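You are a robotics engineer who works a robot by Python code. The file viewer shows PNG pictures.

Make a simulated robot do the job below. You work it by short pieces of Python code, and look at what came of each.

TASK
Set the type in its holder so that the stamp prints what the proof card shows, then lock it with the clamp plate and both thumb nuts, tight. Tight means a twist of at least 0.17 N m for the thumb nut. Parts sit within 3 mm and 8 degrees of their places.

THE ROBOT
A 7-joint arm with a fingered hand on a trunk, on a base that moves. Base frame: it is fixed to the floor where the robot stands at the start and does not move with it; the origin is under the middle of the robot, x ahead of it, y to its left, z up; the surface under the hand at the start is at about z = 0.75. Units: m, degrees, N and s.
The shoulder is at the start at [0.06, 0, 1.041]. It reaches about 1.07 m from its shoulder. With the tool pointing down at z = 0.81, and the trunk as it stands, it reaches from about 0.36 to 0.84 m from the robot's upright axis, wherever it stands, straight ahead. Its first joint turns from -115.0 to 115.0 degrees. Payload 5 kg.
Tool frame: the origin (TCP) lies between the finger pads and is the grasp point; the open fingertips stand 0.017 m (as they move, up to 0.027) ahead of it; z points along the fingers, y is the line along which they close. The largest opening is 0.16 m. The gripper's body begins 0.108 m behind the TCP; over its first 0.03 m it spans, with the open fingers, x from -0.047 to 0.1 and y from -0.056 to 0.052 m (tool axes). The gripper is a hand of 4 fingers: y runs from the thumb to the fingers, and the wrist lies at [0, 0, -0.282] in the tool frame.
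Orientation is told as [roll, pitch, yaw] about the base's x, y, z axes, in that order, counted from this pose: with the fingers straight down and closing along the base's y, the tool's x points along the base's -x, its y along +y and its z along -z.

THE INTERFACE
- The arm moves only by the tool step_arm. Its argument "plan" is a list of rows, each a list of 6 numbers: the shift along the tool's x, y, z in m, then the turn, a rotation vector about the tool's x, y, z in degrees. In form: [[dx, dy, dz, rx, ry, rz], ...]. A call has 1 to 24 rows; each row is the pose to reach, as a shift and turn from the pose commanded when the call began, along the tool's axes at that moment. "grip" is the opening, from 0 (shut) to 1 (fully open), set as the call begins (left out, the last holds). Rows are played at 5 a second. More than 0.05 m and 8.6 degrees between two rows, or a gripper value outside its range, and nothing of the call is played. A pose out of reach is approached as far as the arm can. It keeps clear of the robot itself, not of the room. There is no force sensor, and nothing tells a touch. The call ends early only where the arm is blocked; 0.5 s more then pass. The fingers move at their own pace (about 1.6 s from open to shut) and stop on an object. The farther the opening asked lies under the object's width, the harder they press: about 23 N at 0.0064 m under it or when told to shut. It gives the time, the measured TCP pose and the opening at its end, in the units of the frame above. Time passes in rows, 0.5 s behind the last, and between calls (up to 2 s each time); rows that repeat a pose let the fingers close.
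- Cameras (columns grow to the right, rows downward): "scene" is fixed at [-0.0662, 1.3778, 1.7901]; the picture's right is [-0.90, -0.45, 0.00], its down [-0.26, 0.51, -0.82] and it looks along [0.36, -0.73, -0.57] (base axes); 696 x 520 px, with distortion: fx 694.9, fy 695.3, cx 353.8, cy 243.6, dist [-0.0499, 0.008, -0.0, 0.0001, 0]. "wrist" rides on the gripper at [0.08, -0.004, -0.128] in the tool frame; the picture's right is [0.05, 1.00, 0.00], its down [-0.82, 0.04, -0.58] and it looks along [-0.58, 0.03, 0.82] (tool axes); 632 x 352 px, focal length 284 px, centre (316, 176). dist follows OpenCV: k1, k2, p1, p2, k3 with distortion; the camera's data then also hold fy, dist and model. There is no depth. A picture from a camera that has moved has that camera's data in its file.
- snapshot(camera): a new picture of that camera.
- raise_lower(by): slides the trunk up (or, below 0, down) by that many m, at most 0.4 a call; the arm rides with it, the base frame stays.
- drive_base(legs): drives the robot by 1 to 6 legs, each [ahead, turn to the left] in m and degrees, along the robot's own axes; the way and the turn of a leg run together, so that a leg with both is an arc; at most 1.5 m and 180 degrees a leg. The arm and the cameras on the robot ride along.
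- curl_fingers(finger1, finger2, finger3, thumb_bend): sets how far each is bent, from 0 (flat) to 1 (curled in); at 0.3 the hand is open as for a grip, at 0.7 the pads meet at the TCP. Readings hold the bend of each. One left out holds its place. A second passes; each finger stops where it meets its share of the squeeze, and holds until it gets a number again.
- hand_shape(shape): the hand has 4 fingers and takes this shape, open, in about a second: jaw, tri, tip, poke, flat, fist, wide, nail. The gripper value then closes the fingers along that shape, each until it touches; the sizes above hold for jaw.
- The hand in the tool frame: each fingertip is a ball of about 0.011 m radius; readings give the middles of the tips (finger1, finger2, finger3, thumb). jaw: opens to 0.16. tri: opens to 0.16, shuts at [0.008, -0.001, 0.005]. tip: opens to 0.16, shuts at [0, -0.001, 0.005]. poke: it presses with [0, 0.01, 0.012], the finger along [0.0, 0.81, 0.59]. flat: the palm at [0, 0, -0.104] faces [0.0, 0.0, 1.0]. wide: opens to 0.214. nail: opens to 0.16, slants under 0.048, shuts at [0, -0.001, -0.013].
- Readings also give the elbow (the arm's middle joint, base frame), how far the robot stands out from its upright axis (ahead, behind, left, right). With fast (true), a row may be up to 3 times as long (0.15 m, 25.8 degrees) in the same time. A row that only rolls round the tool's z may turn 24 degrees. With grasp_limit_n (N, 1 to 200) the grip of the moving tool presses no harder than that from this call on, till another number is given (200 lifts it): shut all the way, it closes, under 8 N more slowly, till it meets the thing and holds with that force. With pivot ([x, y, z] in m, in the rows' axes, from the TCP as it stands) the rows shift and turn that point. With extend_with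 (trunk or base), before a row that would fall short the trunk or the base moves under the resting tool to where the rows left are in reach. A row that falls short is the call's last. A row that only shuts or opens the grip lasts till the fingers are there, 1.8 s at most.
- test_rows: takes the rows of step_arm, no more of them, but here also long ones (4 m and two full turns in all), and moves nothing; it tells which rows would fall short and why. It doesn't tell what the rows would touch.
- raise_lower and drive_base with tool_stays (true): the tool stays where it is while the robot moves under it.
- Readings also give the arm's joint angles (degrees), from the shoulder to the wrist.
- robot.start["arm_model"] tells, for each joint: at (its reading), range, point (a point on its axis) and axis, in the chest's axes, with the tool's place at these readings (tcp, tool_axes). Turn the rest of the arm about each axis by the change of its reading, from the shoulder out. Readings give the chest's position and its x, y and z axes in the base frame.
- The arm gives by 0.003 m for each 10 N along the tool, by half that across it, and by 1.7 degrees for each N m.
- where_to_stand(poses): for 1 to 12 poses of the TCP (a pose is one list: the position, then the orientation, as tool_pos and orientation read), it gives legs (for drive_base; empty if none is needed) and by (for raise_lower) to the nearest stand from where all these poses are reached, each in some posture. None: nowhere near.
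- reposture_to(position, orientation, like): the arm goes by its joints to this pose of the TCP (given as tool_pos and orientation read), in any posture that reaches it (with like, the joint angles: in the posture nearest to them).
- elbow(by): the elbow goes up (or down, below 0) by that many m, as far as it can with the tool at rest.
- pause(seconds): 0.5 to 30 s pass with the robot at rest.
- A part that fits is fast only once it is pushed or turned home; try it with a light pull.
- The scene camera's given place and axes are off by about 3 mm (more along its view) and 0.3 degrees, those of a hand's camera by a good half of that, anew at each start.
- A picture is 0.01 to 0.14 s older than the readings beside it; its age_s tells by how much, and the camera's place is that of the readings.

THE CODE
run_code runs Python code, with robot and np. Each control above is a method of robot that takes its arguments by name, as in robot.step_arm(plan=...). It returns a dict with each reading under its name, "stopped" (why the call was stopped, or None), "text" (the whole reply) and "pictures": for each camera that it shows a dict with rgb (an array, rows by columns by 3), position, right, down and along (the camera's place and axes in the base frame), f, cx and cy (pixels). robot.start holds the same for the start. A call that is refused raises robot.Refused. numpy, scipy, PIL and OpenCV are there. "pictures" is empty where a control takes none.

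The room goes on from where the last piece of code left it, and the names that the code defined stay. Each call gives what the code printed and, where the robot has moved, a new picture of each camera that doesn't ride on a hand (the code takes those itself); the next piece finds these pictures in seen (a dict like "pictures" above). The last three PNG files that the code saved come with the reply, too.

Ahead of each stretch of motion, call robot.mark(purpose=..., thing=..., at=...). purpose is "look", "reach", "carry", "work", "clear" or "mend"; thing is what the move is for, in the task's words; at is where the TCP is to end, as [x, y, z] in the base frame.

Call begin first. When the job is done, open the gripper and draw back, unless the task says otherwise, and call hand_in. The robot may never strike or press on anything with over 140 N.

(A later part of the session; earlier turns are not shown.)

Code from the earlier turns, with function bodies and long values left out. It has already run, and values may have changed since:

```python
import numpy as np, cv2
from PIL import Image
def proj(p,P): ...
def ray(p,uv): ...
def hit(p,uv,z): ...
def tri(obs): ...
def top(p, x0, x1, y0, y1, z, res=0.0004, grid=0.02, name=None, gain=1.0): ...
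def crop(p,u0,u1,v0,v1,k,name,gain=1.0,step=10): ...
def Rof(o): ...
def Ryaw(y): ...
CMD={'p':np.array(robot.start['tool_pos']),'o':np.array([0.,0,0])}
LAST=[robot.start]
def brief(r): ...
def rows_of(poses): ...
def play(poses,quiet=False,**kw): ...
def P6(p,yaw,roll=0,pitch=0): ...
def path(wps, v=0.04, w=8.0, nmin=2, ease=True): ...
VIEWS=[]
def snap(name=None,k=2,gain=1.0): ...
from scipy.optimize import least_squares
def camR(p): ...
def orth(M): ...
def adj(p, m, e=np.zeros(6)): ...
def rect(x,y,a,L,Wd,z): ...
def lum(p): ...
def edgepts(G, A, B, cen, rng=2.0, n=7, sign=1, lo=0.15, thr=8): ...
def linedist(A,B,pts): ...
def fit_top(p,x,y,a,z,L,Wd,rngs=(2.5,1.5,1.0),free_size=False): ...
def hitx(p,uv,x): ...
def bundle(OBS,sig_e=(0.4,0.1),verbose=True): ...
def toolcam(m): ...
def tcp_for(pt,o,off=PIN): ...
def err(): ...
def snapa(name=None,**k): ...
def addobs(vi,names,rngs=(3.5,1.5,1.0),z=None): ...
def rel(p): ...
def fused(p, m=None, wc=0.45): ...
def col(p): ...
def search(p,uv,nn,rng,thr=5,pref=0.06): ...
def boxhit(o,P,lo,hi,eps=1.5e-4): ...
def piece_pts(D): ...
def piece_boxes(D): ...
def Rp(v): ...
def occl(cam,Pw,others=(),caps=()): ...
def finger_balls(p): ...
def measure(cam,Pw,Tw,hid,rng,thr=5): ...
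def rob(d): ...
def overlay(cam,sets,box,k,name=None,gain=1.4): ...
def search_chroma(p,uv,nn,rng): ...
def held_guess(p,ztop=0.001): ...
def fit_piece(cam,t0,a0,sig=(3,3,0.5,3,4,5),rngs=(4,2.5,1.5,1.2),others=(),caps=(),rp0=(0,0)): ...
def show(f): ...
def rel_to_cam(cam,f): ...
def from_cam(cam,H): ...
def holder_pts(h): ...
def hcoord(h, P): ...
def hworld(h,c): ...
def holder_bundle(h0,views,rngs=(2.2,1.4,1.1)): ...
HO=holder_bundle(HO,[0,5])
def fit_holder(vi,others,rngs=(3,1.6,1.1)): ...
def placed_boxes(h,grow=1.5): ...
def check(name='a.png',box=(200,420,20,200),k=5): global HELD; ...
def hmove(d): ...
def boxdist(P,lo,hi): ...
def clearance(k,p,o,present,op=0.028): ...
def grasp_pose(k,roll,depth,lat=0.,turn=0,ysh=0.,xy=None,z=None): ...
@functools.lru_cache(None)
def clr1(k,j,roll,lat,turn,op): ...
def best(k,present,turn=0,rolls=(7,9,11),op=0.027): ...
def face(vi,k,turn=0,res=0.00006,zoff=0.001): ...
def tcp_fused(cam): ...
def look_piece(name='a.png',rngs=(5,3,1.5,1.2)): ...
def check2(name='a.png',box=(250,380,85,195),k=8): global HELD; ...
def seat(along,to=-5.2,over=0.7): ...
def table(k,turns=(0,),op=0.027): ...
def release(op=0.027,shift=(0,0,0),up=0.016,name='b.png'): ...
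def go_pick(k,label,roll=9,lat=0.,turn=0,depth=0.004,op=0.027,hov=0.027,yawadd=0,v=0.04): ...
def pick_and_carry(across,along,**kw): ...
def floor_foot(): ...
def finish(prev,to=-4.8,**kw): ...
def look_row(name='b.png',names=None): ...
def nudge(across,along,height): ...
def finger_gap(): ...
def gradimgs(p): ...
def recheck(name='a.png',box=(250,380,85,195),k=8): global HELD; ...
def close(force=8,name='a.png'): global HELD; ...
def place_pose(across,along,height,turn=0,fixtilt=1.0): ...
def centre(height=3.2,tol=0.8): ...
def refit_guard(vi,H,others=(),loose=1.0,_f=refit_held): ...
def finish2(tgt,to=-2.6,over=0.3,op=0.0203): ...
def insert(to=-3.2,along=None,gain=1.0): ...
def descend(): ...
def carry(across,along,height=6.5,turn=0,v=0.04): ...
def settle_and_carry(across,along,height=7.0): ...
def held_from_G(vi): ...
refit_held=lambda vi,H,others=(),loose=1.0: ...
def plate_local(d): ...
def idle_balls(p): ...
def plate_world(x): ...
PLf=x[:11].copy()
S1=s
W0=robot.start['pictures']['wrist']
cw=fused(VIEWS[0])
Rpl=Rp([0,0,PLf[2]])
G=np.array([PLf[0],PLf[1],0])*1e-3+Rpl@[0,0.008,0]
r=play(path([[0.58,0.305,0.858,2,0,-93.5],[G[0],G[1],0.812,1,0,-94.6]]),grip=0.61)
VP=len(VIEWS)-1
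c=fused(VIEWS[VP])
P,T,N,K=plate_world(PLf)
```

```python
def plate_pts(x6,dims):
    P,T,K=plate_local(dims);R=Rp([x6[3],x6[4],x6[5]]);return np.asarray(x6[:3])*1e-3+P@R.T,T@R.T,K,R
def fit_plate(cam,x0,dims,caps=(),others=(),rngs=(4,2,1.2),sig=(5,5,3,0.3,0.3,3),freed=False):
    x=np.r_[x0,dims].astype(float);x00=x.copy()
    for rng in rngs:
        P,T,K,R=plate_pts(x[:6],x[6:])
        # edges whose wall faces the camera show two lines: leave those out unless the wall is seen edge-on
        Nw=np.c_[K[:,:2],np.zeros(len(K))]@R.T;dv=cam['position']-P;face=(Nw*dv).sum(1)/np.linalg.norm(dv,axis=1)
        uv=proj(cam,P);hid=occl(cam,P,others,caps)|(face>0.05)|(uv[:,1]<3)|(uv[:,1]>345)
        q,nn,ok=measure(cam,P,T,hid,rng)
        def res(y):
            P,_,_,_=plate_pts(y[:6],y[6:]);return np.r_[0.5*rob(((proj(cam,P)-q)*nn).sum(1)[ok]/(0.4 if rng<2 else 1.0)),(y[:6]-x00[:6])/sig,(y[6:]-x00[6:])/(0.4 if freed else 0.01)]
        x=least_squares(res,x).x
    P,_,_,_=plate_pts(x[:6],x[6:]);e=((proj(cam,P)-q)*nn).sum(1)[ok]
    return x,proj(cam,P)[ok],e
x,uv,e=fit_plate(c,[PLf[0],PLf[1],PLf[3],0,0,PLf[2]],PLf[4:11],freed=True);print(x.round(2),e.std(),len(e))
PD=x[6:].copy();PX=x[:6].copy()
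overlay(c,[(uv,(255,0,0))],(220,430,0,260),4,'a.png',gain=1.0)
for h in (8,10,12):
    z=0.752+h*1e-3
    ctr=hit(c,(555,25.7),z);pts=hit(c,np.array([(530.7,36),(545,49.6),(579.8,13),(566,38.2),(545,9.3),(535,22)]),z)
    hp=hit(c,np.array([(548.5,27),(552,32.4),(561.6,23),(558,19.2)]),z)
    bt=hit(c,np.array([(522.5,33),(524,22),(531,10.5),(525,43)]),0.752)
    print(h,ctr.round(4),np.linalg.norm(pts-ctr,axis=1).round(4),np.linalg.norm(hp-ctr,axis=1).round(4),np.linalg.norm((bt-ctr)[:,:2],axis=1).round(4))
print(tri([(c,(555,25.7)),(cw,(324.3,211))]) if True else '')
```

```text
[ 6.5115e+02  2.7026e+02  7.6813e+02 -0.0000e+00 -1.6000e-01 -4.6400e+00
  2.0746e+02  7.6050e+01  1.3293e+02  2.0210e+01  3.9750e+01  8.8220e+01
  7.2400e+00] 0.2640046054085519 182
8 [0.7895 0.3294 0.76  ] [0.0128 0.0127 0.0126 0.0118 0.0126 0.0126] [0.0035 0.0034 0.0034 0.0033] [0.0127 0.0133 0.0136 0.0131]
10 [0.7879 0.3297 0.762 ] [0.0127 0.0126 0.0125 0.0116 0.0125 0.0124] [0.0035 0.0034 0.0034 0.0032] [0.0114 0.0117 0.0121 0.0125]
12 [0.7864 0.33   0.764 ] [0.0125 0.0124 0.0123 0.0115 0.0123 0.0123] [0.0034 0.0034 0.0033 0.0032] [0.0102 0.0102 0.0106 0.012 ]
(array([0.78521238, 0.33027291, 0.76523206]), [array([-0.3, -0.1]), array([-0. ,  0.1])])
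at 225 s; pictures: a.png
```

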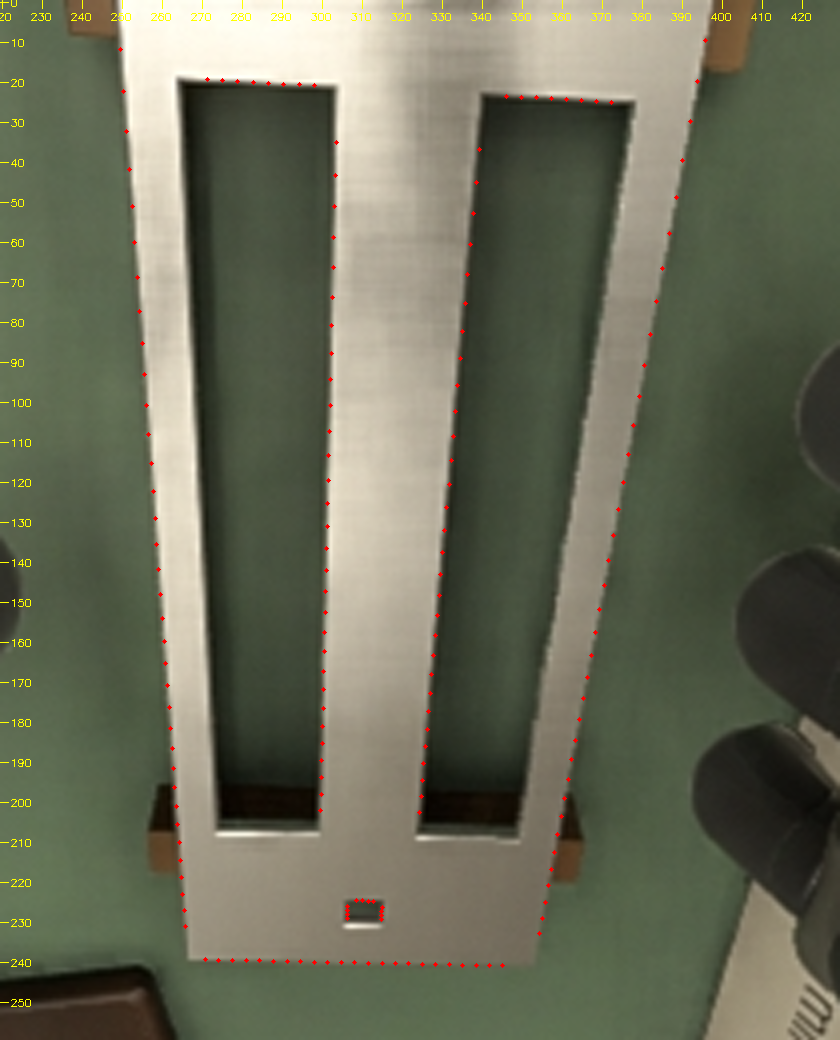

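```python
def multi_plate(vis,x,rngs=(3,1.8,1.2)):
    cams=[fused(VIEWS[i]) for i in vis];x=x.copy();off=np.zeros((len(vis),3))
    for rng in rngs:
        obs=[]
        for i,cam,o in zip(vis,cams,off):
            P,T,K,R=plate_pts(x[:6],x[6:]);P=P+o*1e-3
            Nw=np.c_[K[:,:2],np.zeros(len(K))]@R.T;dv=cam['position']-P;face=(Nw*dv).sum(1)/np.linalg.norm(dv,axis=1)
            caps=[] if i in (0,VP) else [(a,b+0.004) for a,b in finger_balls(VIEWS[i])+idle_balls(VIEWS[i])]
            hid=occl(cam,P,(),caps)|(face>0.05)
            obs.append(measure(cam,P,T,hid,rng))
        def res(y):
            xx=np.r_[y[:3],0,0,y[3:11]];P,_,_,_=plate_pts(xx[:6],xx[6:]);o=y[11:].reshape(-1,3);out=[o.ravel()/0.6]
            for cam,(q,nn,ok),oo in zip(cams,obs,o): out.append(0.4*rob(((proj(cam,P+oo*1e-3)-q)*nn).sum(1)[ok]/0.4))
            return np.concatenate(out)
        y=least_squares(res,np.r_[x[:3],x[5:],off.ravel()]).x;x=np.r_[y[:3],0,0,y[3:11]];off=y[11:].reshape(-1,3)
    return x,off,[o[2].sum() for o in obs]
cand=[]
for i,v in enumerate(VIEWS):
    cam=fused(v);P,_,_,_=plate_pts(PX,PD);uv=proj(cam,P);vis=(uv[:,0]>3)&(uv[:,0]<628)&(uv[:,1]>3)&(uv[:,1]<348)&(((P-cam['position'])@cam['along'])>0)
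    if i not in (0,VP): vis&=~occl(cam,P,(),[(a,b+0.004) for a,b in finger_balls(v)+idle_balls(v)])
    if vis.mean()>0.4: cand.append((i,round(vis.mean(),2),v['tool_pos'].round(3).tolist(),round(v['ori'][2])))
print(cand)
np.set_printoptions(suppress=True)
for vis in ([0,VP],[134,VP],[0,134,VP]+[q[0] for q in cand[1:-1:max(1,len(cand)//4)]]):
    xx,off,n=multi_plate(vis,np.r_[PX+[0,0.3,1.5,0,0,0],PD]);print(vis,xx.round(2),off.round(1).tolist(),n)
```

```text
[(0, np.float64(1.0), [0.459, 0.294, 1.081], 0), (24, np.float64(0.79), [0.512, 0.061, 0.811], 66), (25, np.float64(0.47), [0.516, 0.06, 0.783], 66), (26, np.float64(0.47), [0.516, 0.06, 0.783], 66), (38, np.float64(0.41), [0.478, 0.297, 0.809], -91), (107, np.float64(0.54), [0.554, 0.101, 0.813], 96), (108, np.float64(0.54), [0.554, 0.098, 0.788], 96), (109, np.float64(0.54), [0.554, 0.098, 0.788], 96), (110, np.float64(0.55), [0.556, 0.097, 0.786], 96), (111, np.float64(0.54), [0.556, 0.097, 0.786], 96), (127, np.float64(0.75), [0.508, 0.11, 0.814], 107), (128, np.float64(0.5), [0.508, 0.106, 0.784], 107), (129, np.float64(0.54), [0.508, 0.106, 0.784], 107), (133, np.float64(0.43), [0.476, 0.345, 0.864], -92), (134, np.float64(0.43), [0.476, 0.345, 0.864], -92), (135, np.float64(0.84), [0.651, 0.278, 0.811], -95)]
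[0, 135] [651.27 270.9  768.4    0.     0.    -4.64 208.31  76.01 131.56  20.62
  40.08  88.83   7.72] [[0.1, -0.1, 0.1], [-0.1, 0.1, -0.1]] [np.int64(164), np.int64(182)]
[134, 135] [651.12 271.84 771.16   0.     0.    -4.66 204.01  74.76 130.31  20.77
  39.91  86.84   7.57] [[-0.0, -0.1, 0.0], [0.0, 0.1, -0.0]] [np.int64(62), np.int64(182)]
[0, 134, 135, 24, 107, 111, 133] [651.28 270.94 769.73   0.     0.    -4.62 207.48  75.65 131.21  20.75
  40.09  87.82   7.  ] [[-0.5, -0.0, -0.1], [0.5, -0.1, 0.5], [-0.1, 0.3, -0.6], [0.1, -0.1, -0.1], [-0.7, 0.1, -0.1], [0.2, -0.0, 0.0], [0.5, -0.1, 0.5]] [np.int64(164), np.int64(61), np.int64(182), np.int64(83), np.int64(45), np.int64(13), np.int64(61)]
at 225 s; pictures: none, as the robot has not moved
```

```python
PX=np.r_[651.2,270.9,769.7,0,0,-4.63];PD=np.array([207.0,75.6,131.8,20.4,39.9,87.9,7.2])
o=[1.2,0,-94.6];R=Rof(o)
f=R@[0,0.046,0.0062];t=R@[0,-0.049,0.0038];print(f,t)
z=0.7708-(f[2]+t[2])/2+0.0010
g=np.r_[G[:2]+[0.0008,0],z];print(g)
r=play(path([np.r_[g,o]],v=0.014))
p=snap('w.png',gain=1.1)
print(tcp_fused(fused(p))[0])
x,uv,e=fit_plate(fused(p),PX,PD);print(x.round(2),e.std(),len(e))
```

```text
[ 0.0459712  -0.00369875 -0.00523529] [-0.04875213  0.0039225  -0.00482535]
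[0.65267222 0.27891189 0.77683032]
t 226.3 pos [0.653, 0.2786, 0.7755] ori [1.1, -0.3, -94.6] open 0.0969 stop None | cmd [0.6527 0.2789 0.7768] [  1.2   0.  -94.6]
   tips [[0.0299, 0.0594, 0.0068], [0.0002, 0.0592, 0.0058], [-0.0302, 0.059, 0.006], [-0.0001, -0.0619, 0.0038]] J [-27.4, 48.6, -2.9, 79.3, -14.2, 60.0, 13.0]
[0.65259862 0.27904715 0.77546405]
[651.47 270.9  769.91  -0.18  -0.11  -4.49 207.    75.6  131.8   20.4
  39.9   87.9    7.2 ] 0.31770189377461383 177
at 226 s; pictures: scene, w.png
```

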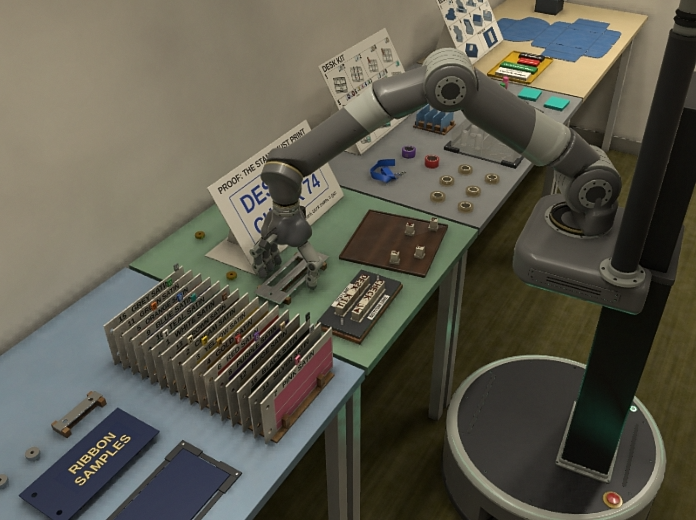

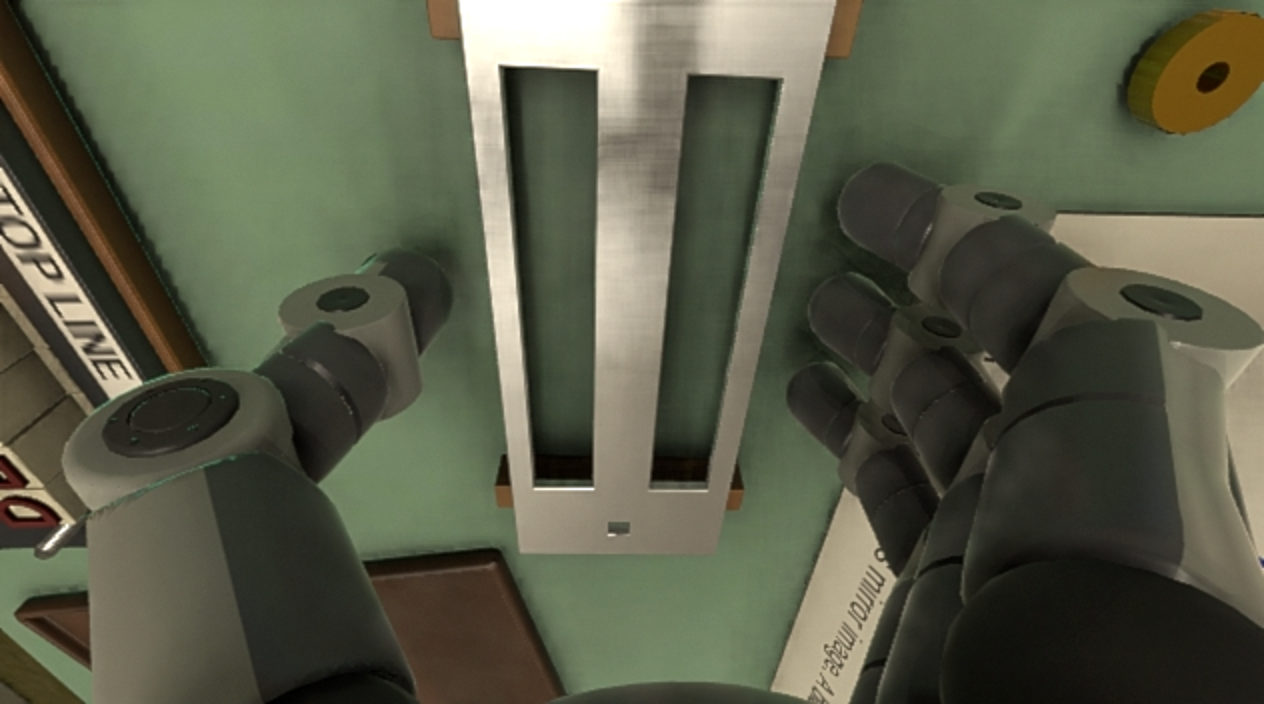

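```python
cur=np.r_[CMD['p'],CMD['o']]
r=play([cur],grip=0.0,grasp_limit_n=16)
p=snap('w.png',gain=1.1)
def plate_in_hand(p,x0=None):
    cam=fused(p);tc,Rt=tcp_fused(cam);Rr=Rof(p['ori'])
    caps=[(p['tool_pos']+Rr@t,0.0115 if k<3 else 0.0135) for k,t in enumerate(p['tips'])]
    x,uv,e=fit_plate(cam,x0,PD,caps=caps,sig=(5,5,3,2,2,3))
    return x,uv,e,cam
x,uv,e,cam=plate_in_hand(p,PX);print(x[:6].round(2),e.std(),len(e))
```

```text
t 228.0 pos [0.6533, 0.28, 0.7763] ori [1.1, -0.2, -94.6] open 0.0712 stop None | cmd [0.6527 0.2789 0.7768] [  1.2   0.  -94.6]
   tips [[0.0304, 0.0445, 0.0063], [0.0005, 0.0447, 0.0055], [-0.0295, 0.0449, 0.0059], [0.0, -0.05, 0.0048]] J [-27.4, 48.5, -2.9, 79.3, -14.2, 60.0, 13.0]
[650.57 271.35 769.64  -0.16  -0.55  -4.6 ] 0.3015569272859683 162
at 228 s; pictures: scene, w.png
```

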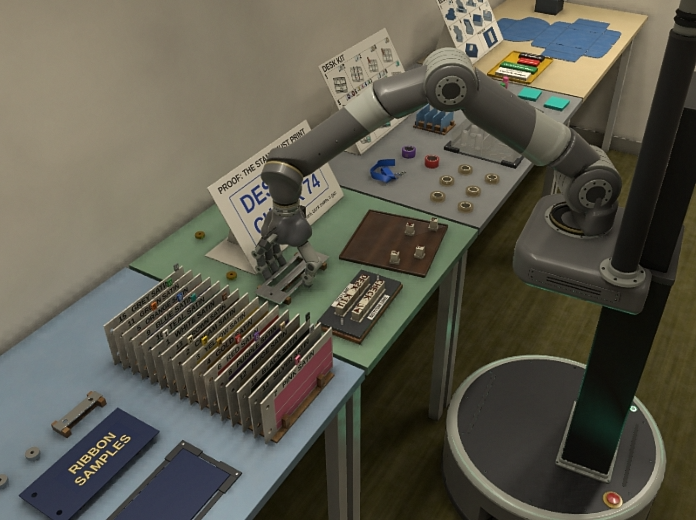

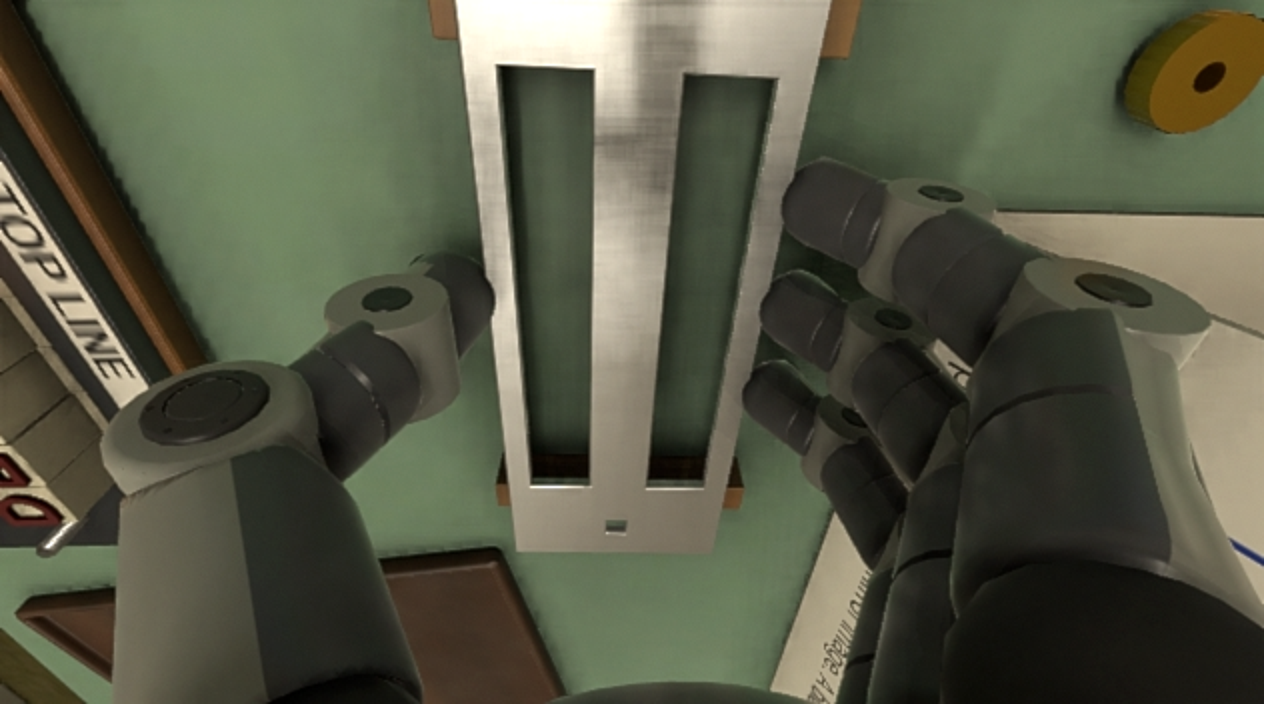

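```python
robot.mark(purpose='carry',thing='clamp plate',at=[0.462,0.300,0.790])
r=play(path([[0.652,0.279,0.800,1.2,0,-94.6],[0.62,0.283,0.826,1.2,0,-94.0],[0.50,0.296,0.829,1.2,0,-91.9],[0.4618,0.2997,0.8165,1.2,0,-91.4]],v=0.025))
p=snap('w.png',gain=1.1)
xg=np.r_[np.array(r['tool_pos'])*1e3-[2.0,8.5,6.3],0,0,-1.4]
x,uv,e,cam=plate_in_hand(p,xg);print(x[:6].round(2),e.std(),len(e))
overlay(cam,[(uv,(255,0,0))],(200,450,0,300),4,'a.png',gain=1.0);
```

```text
t 230.7 pos [0.4634, 0.3017, 0.8148] ori [1.3, -0.2, -91.2] open 0.0704 stop None | cmd [0.4618 0.2997 0.8165] [  1.2   0.  -91.4]
   tips [[0.03, 0.044, 0.0065], [-0.0008, 0.0437, 0.0056], [-0.0299, 0.0441, 0.0057], [0.0, -0.05, 0.0048]] J [-38.5, 27.0, -1.4, 112.1, -12.6, 46.5, 26.7]
[461.08 293.58 807.64   0.12  -1.09  -1.19] 0.3395983594852173 169
at 231 s; pictures: scene, w.png, a.png
```

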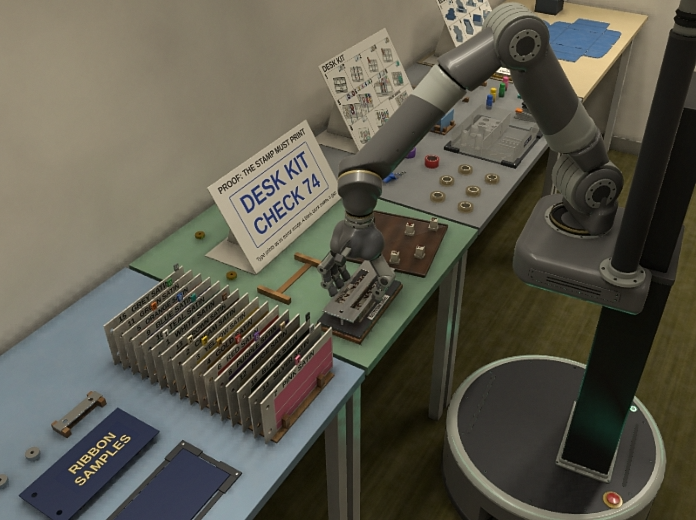

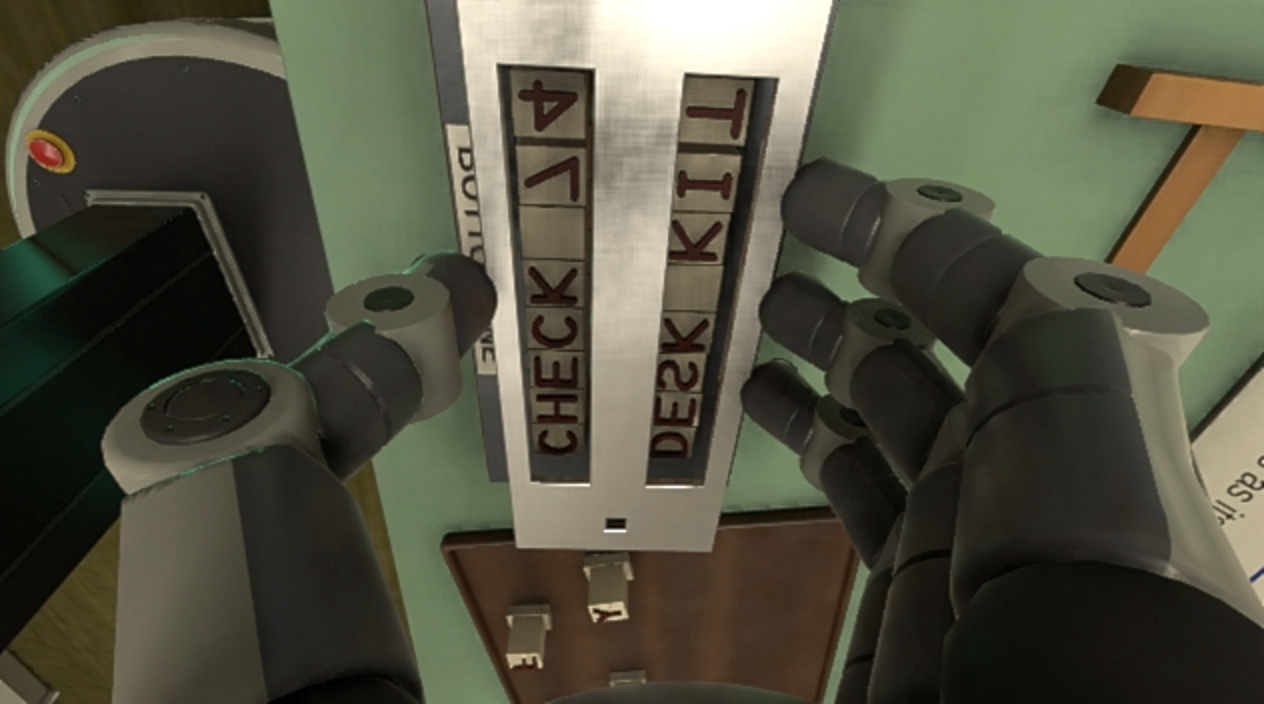

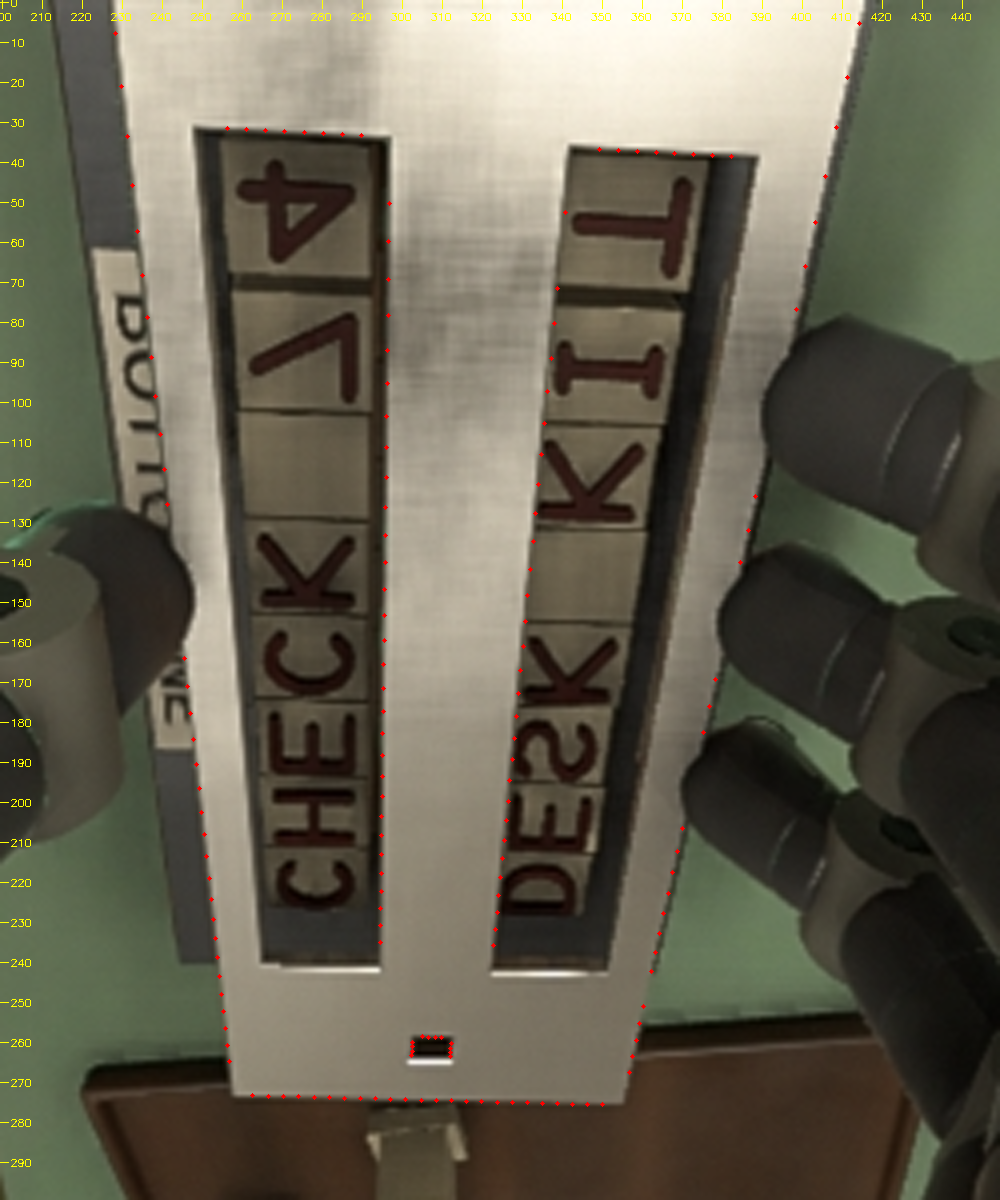

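```python
def hrect(cam,h,a0,a1,l0,l1,z,res=0.15,gain=1.0,H=None):
    # rectified in holder axes: right = across(+x), up = along(+y)
    H=HO if H is None else H
    A,L=np.meshgrid(np.arange(a0,a1,res),np.arange(l1,l0,-res))
    P=(np.array([H[0],H[1],H[3]])+np.stack([A,L,np.full_like(A,z)],-1)@Rp([0,0,H[2]]).T)*1e-3
    uv=proj(cam,P).astype(np.float32)
    im=np.clip(cv2.remap(cam['rgb'],uv[...,0],uv[...,1],cv2.INTER_CUBIC).astype(float)*gain,0,255).astype(np.uint8)
    for a in range(int(np.ceil(a0/10)*10),int(a1),10): c_=int((a-a0)/res);cv2.line(im,(c_,0),(c_,8),(255,255,0),1);cv2.putText(im,str(a),(c_-8,20),0,0.35,(255,255,0),1)
    for l in range(int(np.ceil(l0/10)*10),int(l1),10): r_=int((l1-l)/res);cv2.line(im,(0,r_),(8,r_),(255,255,0),1);cv2.putText(im,str(l),(10,r_+4),0,0.35,(255,255,0),1)
    return im,lambda c:(int(round((c[0]-a0)/res)),int(round((l1-c[1])/res)))
def type_edges(cam,xp,H=None):
    # visible top edges of the type, as seen through the windows
    H=HO if H is None else H;out={}
    Pp,_,_,Rpp=plate_pts(xp[:6],PD);n=Rpp[:,2];o=cam['position'];c0=xp[:3]*1e-3
    def vis(P):
        ok=np.ones(len(P),bool)
        for dz in (0,-0.003):
            d=P-o;t=((c0+n*dz-o)@n)/(d@n);Q=((o+d*t[:,None])-c0)@Rpp*1e3
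            ok&=((np.abs(np.abs(Q[:,0])-PD[4]/2)<PD[3]/2-0.7)&(np.abs(Q[:,1])<PD[2]/2-0.7))|(t>1)
        return ok
    Rh=Rp([0,0,H[2]])
    for row in (-20,20):
        for s in (-1,1):
            C=np.array([[row+9*s,l+d,21.9] for l in (-57,-41,-25,-9,7,23,39,56.5) for d in (-5,-2.5,0,2.5,5)])
            P=np.array([hworld(H,c_) for c_ in C]);q,nn,ok=measure(cam,P,np.tile(Rh[:,1],(len(P),1)),~vis(P),2.5,thr=4)
            M=np.array([hcoord(H,w) for w in hit(cam,q,(H[3]+21.9)*1e-3)])
            out[(row,s)]=[np.round(np.median(M[k*5:k*5+5][ok[k*5:k*5+5],0]),1) if ok[k*5:k*5+5].any() else None for k in range(8)]
    return out
print(hcoord(HO,x[:3]*1e-3).round(2),x[5]-HO[2])
for k,v in type_edges(cam,x).items(): print(k,[None if q is None else float(q) for q in v])
im,px=hrect(cam,HO,-45,45,-75,75,21.9,gain=1.5)
P,_,K,_=plate_pts(x[:6],PD)
for w in P[K[:,2]==1]: cv2.circle(im,px(hcoord(HO,w)),1,(0,255,255),-1)
Image.fromarray(im).save('a.png')
```

```text
[ 1.34  1.82 36.14] 0.19806893899866762
(-20, -1) [-28.2, -29.1, -28.8, -28.9, -28.8, -29.1, -28.8, -29.0]
(-20, 1) [-11.0, -10.7, -10.8, -11.4, -11.4, -11.3, -10.9, -11.2]
(20, -1) [None, None, None, None, None, None, None, None]
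(20, 1) [28.9, 29.4, 28.7, 29.3, 29.4, 28.8, 29.3, 29.4]
at 231 s; pictures: a.png
```

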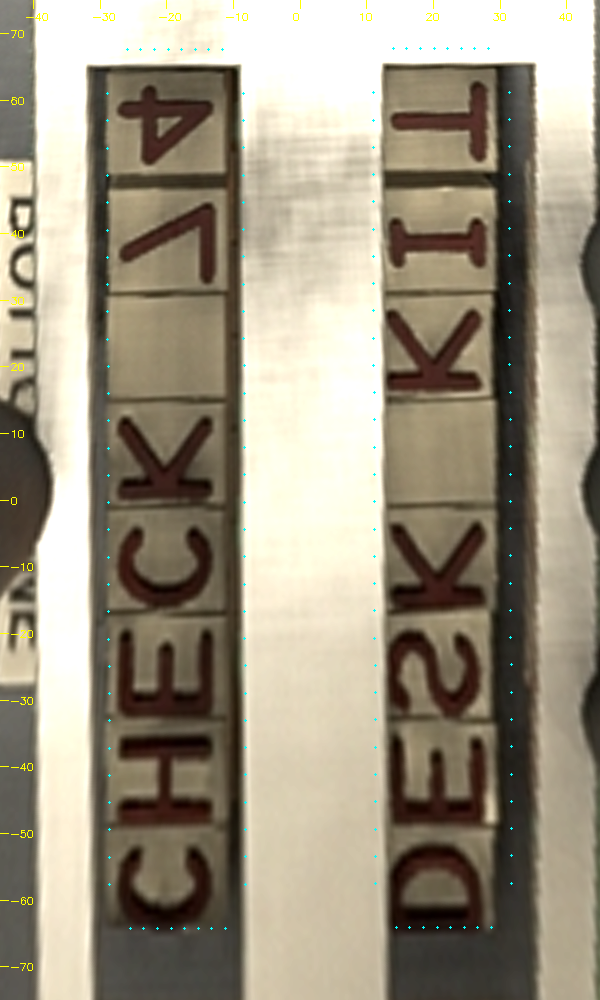

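```python
def check_plate(p,xg,name='a.png'):
    x,uv,e,cam=plate_in_hand(p,xg)
    print('plate',hcoord(HO,x[:3]*1e-3).round(2),'tilt',x[3:5].round(2),'yaw',round(x[5]-HO[2],2),'rms',round(e.std(),2),len(e))
    for k,v in type_edges(cam,x).items(): print(k,[None if q is None else float(q) for q in v])
    im,px=hrect(cam,HO,-45,45,-75,75,21.9,gain=1.3)
    P,_,K,_=plate_pts(x[:6],PD)
    for w in P[K[:,2]==1]: cv2.circle(im,px(hcoord(HO,w)),1,(0,255,255),-1)
    Image.fromarray(im).save(name);return x[:6]
XP=x[:6].copy();tp0=np.array(LAST[0]['tool_pos'])
r=play(path([np.r_[CMD['p']+hmove([-0.6,-0.8,-9]),1.2,0,-91.5]],v=0.005))
p=snap('w.png',gain=1.1)
XP=check_plate(p,XP+np.r_[(np.array(r['tool_pos'])-tp0)*1e3,0,0,0])
```

```text
t 231.6 pos [0.4625, 0.2994, 0.8046] ori [1.2, -0.2, -91.2] open 0.0704 stop None | cmd [0.4612 0.2989 0.8075] [  1.2   0.  -91.5]
   tips [[0.03, 0.044, 0.0065], [-0.0008, 0.0437, 0.0056], [-0.0299, 0.0441, 0.0057], [0.0, -0.05, 0.0048]] J [-38.3, 27.8, -1.4, 112.5, -12.1, 45.2, 26.9]
plate [ 0.5  -0.5  26.92] tilt [-0.   -1.39] yaw 0.18 rms 0.32 166
(-20, -1) [None, None, -28.4, -28.6, -28.4, -28.6, -28.4, -28.7]
(-20, 1) [-10.9, -10.8, -11.1, -11.1, -11.0, -10.8, -10.8, -10.9]
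(20, -1) [None, None, None, None, None, None, None, None]
(20, 1) [29.5, 29.8, 29.1, 29.7, 29.8, 29.2, 29.8, 29.9]
at 232 s; pictures: scene, w.png, a.png
```

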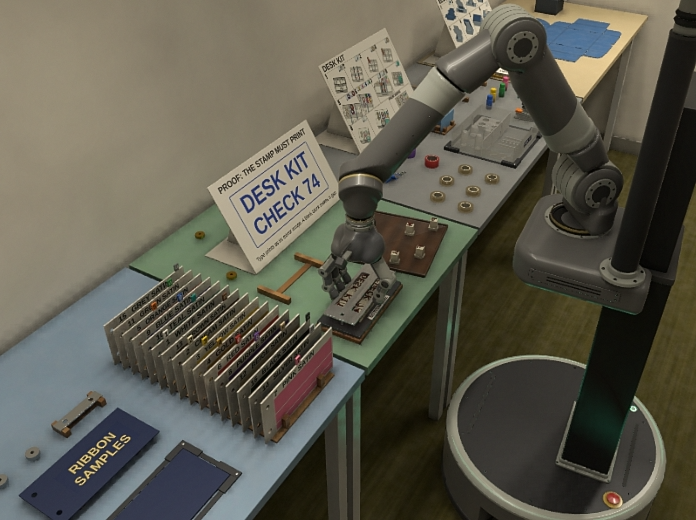

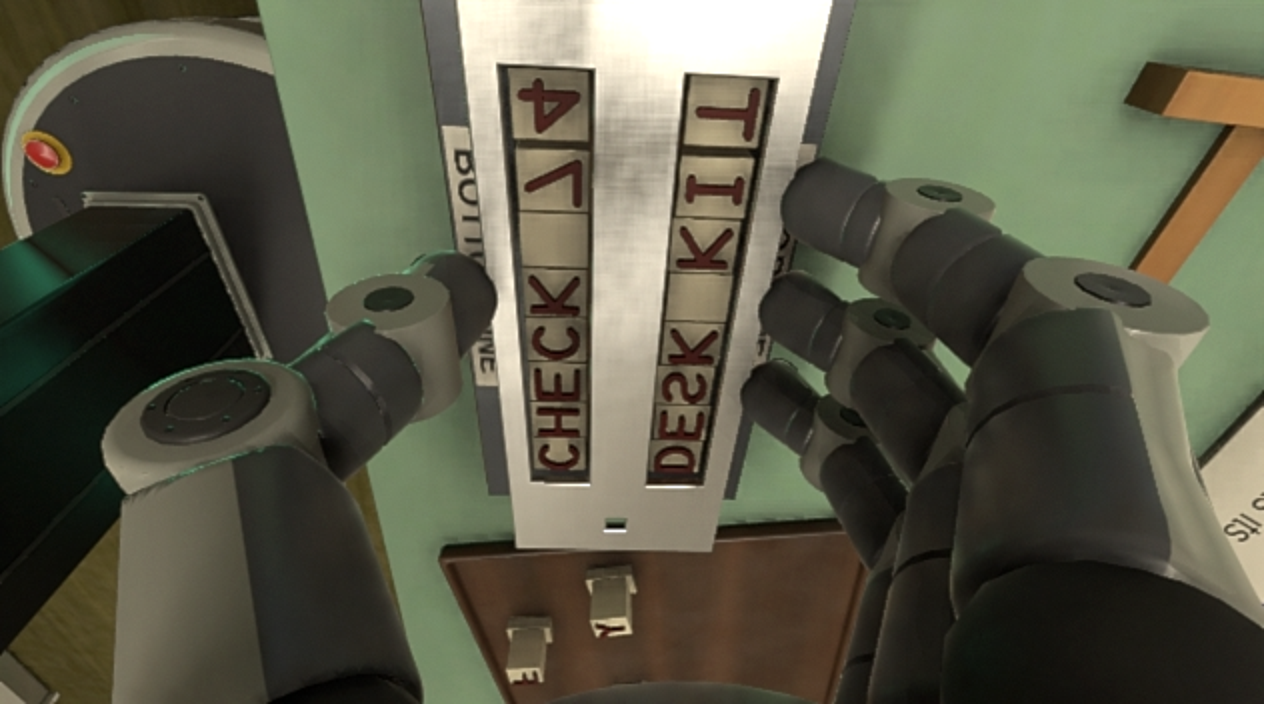

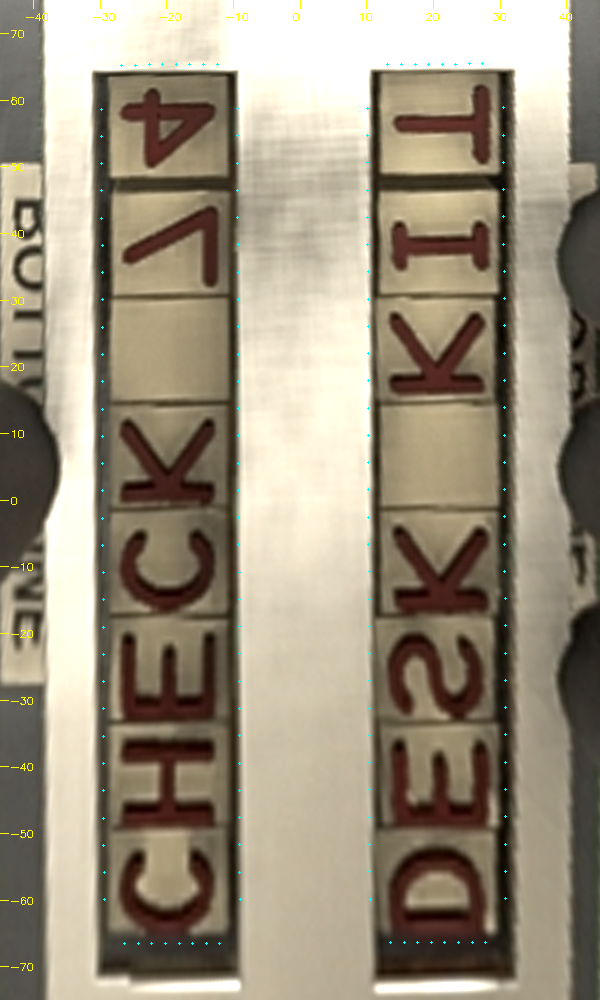

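```python
tp0=np.array(LAST[0]['tool_pos'])
r=play(path([np.r_[CMD['p']+hmove([0,0.1,-12]),1.2,0,-91.5]],v=0.004))
p=snap('w.png',gain=1.1)
xg=XP+np.r_[(np.array(r['tool_pos'])-tp0)*1e3,0,0,0]
cam=fused(p);Rr=Rof(p['ori'])
caps=[(p['tool_pos']+Rr@t,0.0115 if k<3 else 0.0135) for k,t in enumerate(p['tips'])]
x,uv,e=fit_plate(cam,xg,PD,caps=caps,others=placed_boxes(HO),sig=(5,5,3,2,2,3))
print('plate',hcoord(HO,x[:3]*1e-3).round(2),'tilt',x[3:5].round(2),'yaw',round(x[5]-HO[2],2),'rms',round(e.std(),2),len(e))
crop(p,240,380,220,290,8,'a.png',gain=1.2);
```

```text
t 232.9 pos [0.4607, 0.2988, 0.7932] ori [1.2, -0.1, -91.2] open 0.0704 stop None | cmd [0.4612 0.299  0.7955] [  1.2   0.  -91.5]
   tips [[0.03, 0.044, 0.0065], [-0.0008, 0.0437, 0.0056], [-0.0299, 0.0441, 0.0057], [0.0, -0.05, 0.0048]] J [-38.3, 28.9, -1.3, 112.9, -11.6, 43.2, 27.5]
plate [ 0.06 -1.   15.09] tilt [ 0.33 -1.35] yaw 0.07 rms 0.25 159
at 233 s; pictures: scene, w.png, a.png
```

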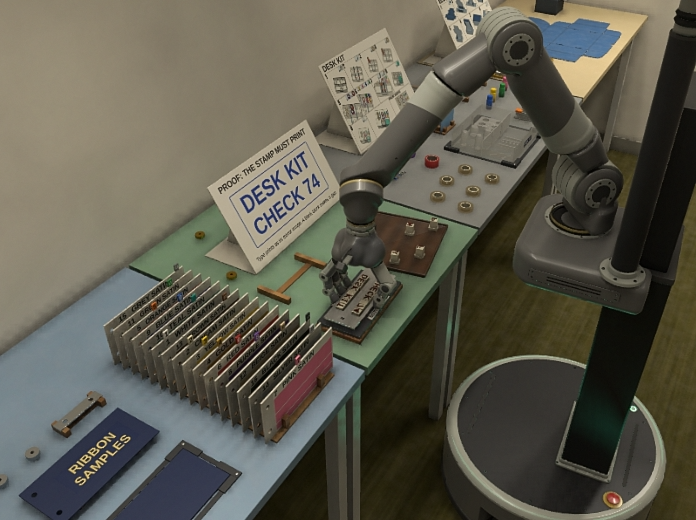

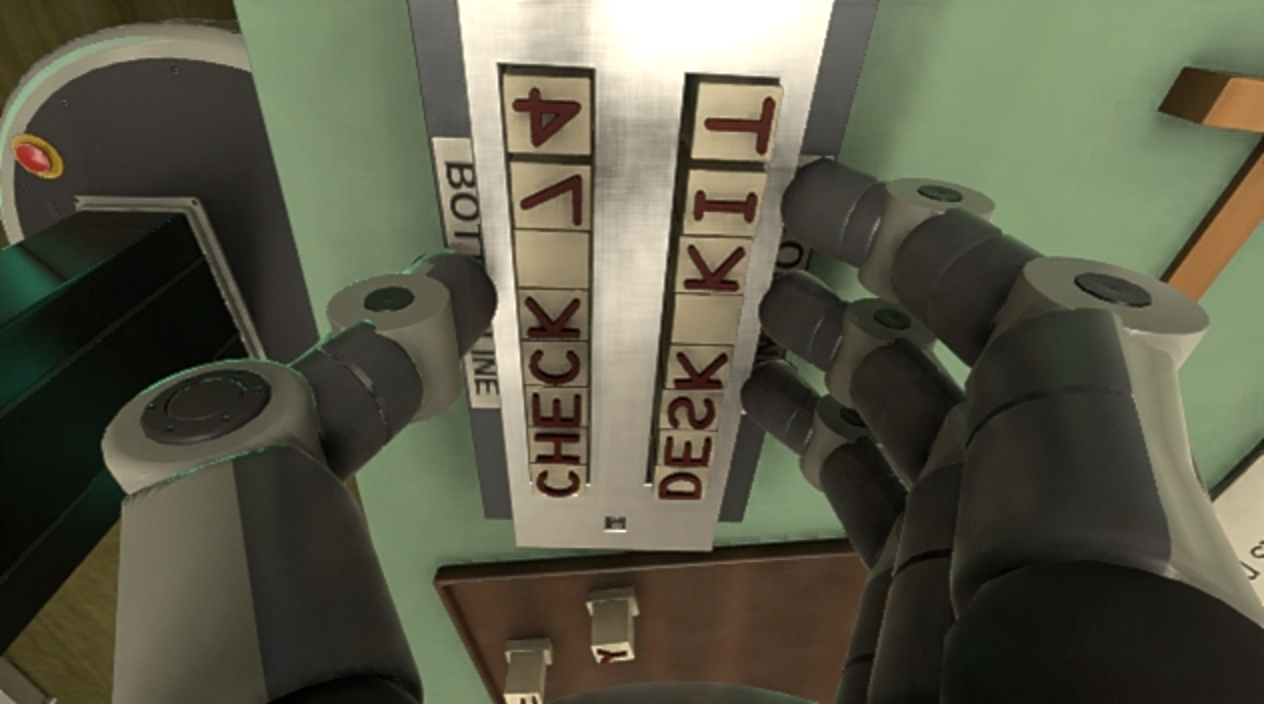

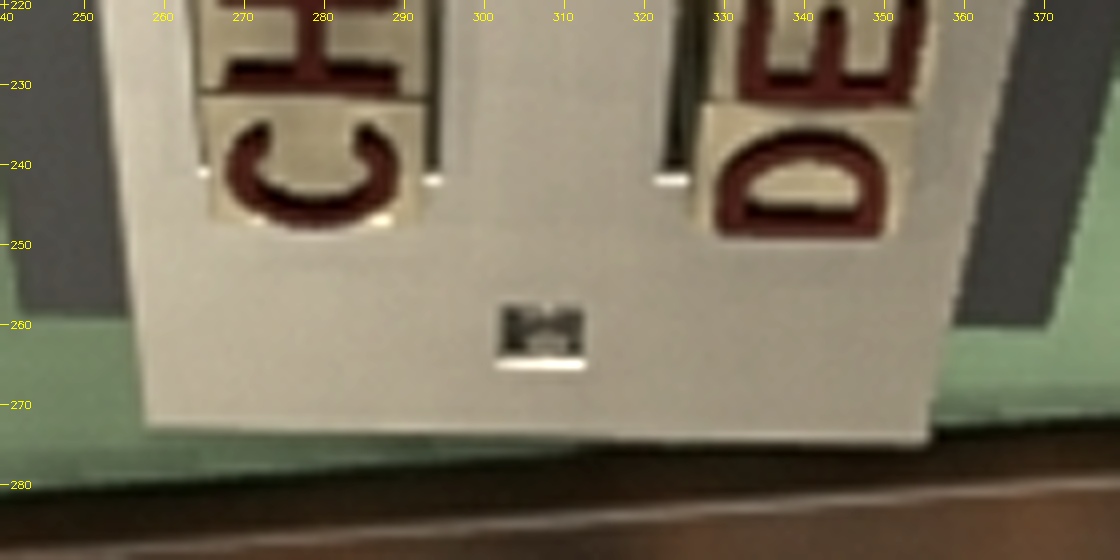

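```python
r=play(path([np.r_[CMD['p']+hmove([0.2,0.2,-2]),-0.2,0,-91.5]],v=0.004),quiet=True)
robot.mark(purpose='clear',thing='clamp plate',at=[0.461,0.30,0.80])
cur=np.r_[CMD['p'],CMD['o']]
r=play([cur],grip=0.54)
p=snap('w.png',gain=1.1)
cam=fused(p);Rr=Rof(p['ori'])
caps=[(p['tool_pos']+Rr@t,0.0125 if k<3 else 0.0145) for k,t in enumerate(p['tips'])]
x,uv,e=fit_plate(cam,np.r_[HO[0],HO[1],HO[3]+3,0,0,HO[2]],PD,caps=caps,others=placed_boxes(HO),sig=(5,5,3,2,2,3))
print('plate',hcoord(HO,x[:3]*1e-3).round(2),'tilt',x[3:5].round(2),'yaw',round(x[5]-HO[2],2),'rms',round(e.std(),2),len(e))
overlay(cam,[(uv,(255,0,0))],(200,450,0,300),4,'a.png',gain=1.0);
```

```text
t 234.9 pos [0.4613, 0.2999, 0.7922] ori [0.0, -0.1, -91.3] open 0.086 stop None | cmd [0.4614 0.2992 0.7935] [ -0.2   0.  -91.5]
   tips [[0.0301, 0.0528, 0.0059], [0.0001, 0.0536, 0.0067], [-0.0298, 0.053, 0.0059], [0.0, -0.0564, 0.0037]] J [-37.5, 29.7, -0.8, 111.9, -11.2, 44.6, 26.3]
plate [-0.44  0.05  4.46] tilt [-0.25 -0.34] yaw -0.18 rms 0.3 181
at 235 s; pictures: scene, w.png, a.png
```

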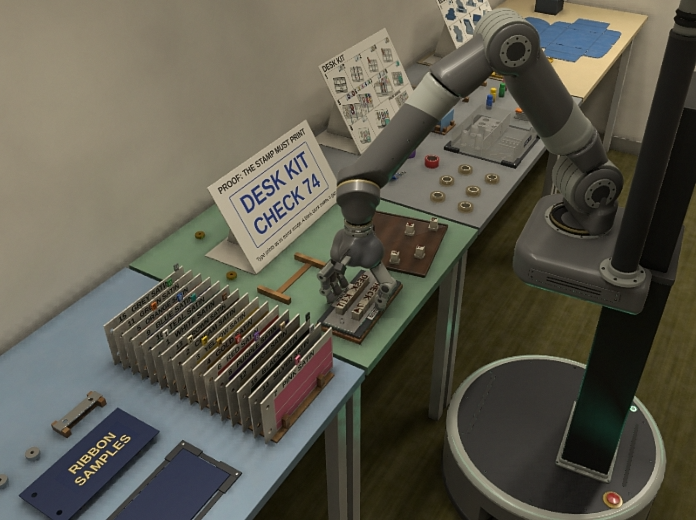

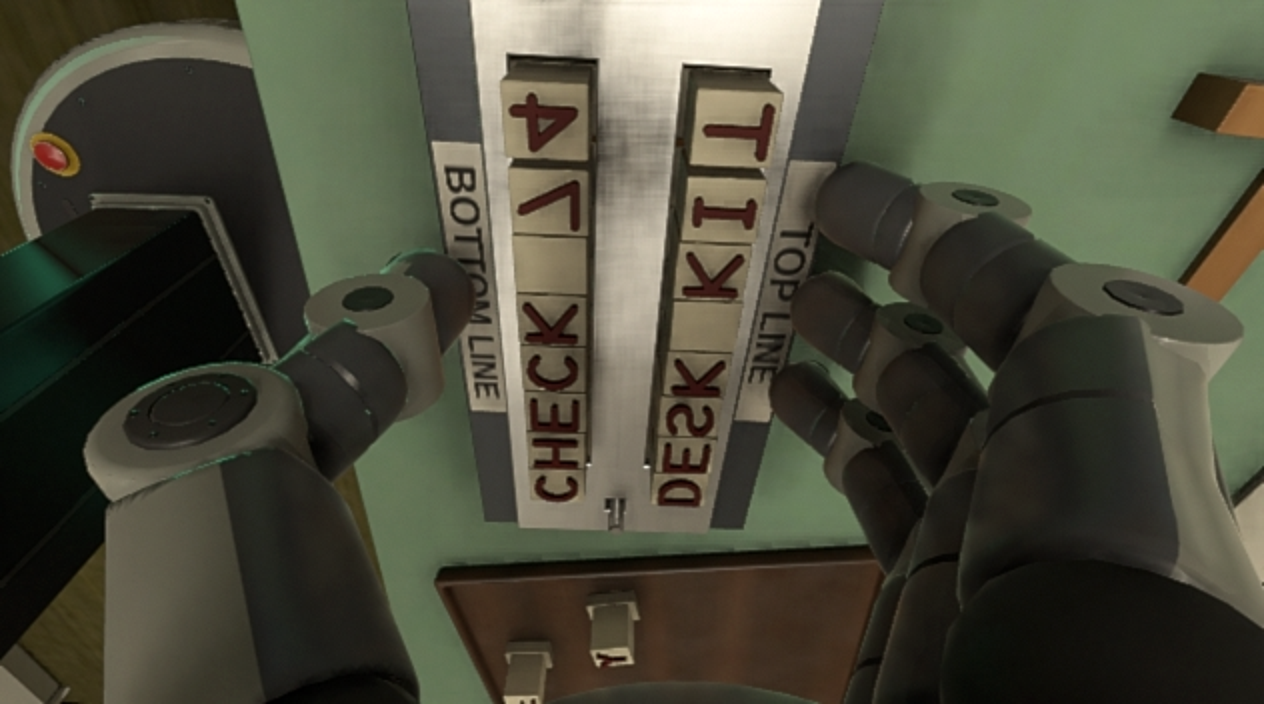

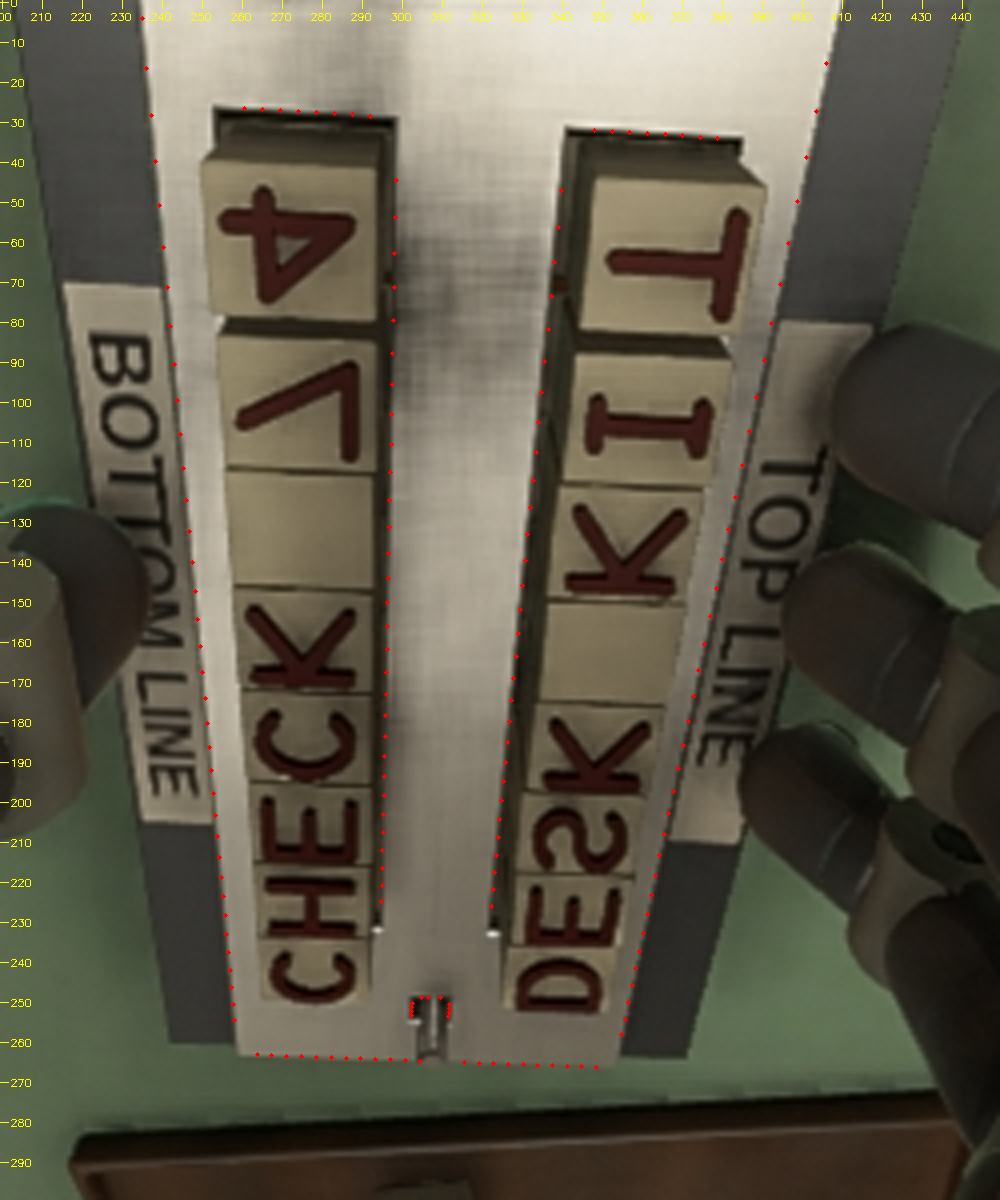

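```python
VPL=len(VIEWS)-1
S2=seen['scene']
crop(S2,110,350,110,330,5,'a.png',gain=1.3)
crop(S2,300,660,200,520,3,'b.png',gain=1.8,step=20)
crop(S2,260,490,190,390,5,'c.png',gain=1.4);
```

```text
at 235 s; pictures: a.png, b.png, c.png
```

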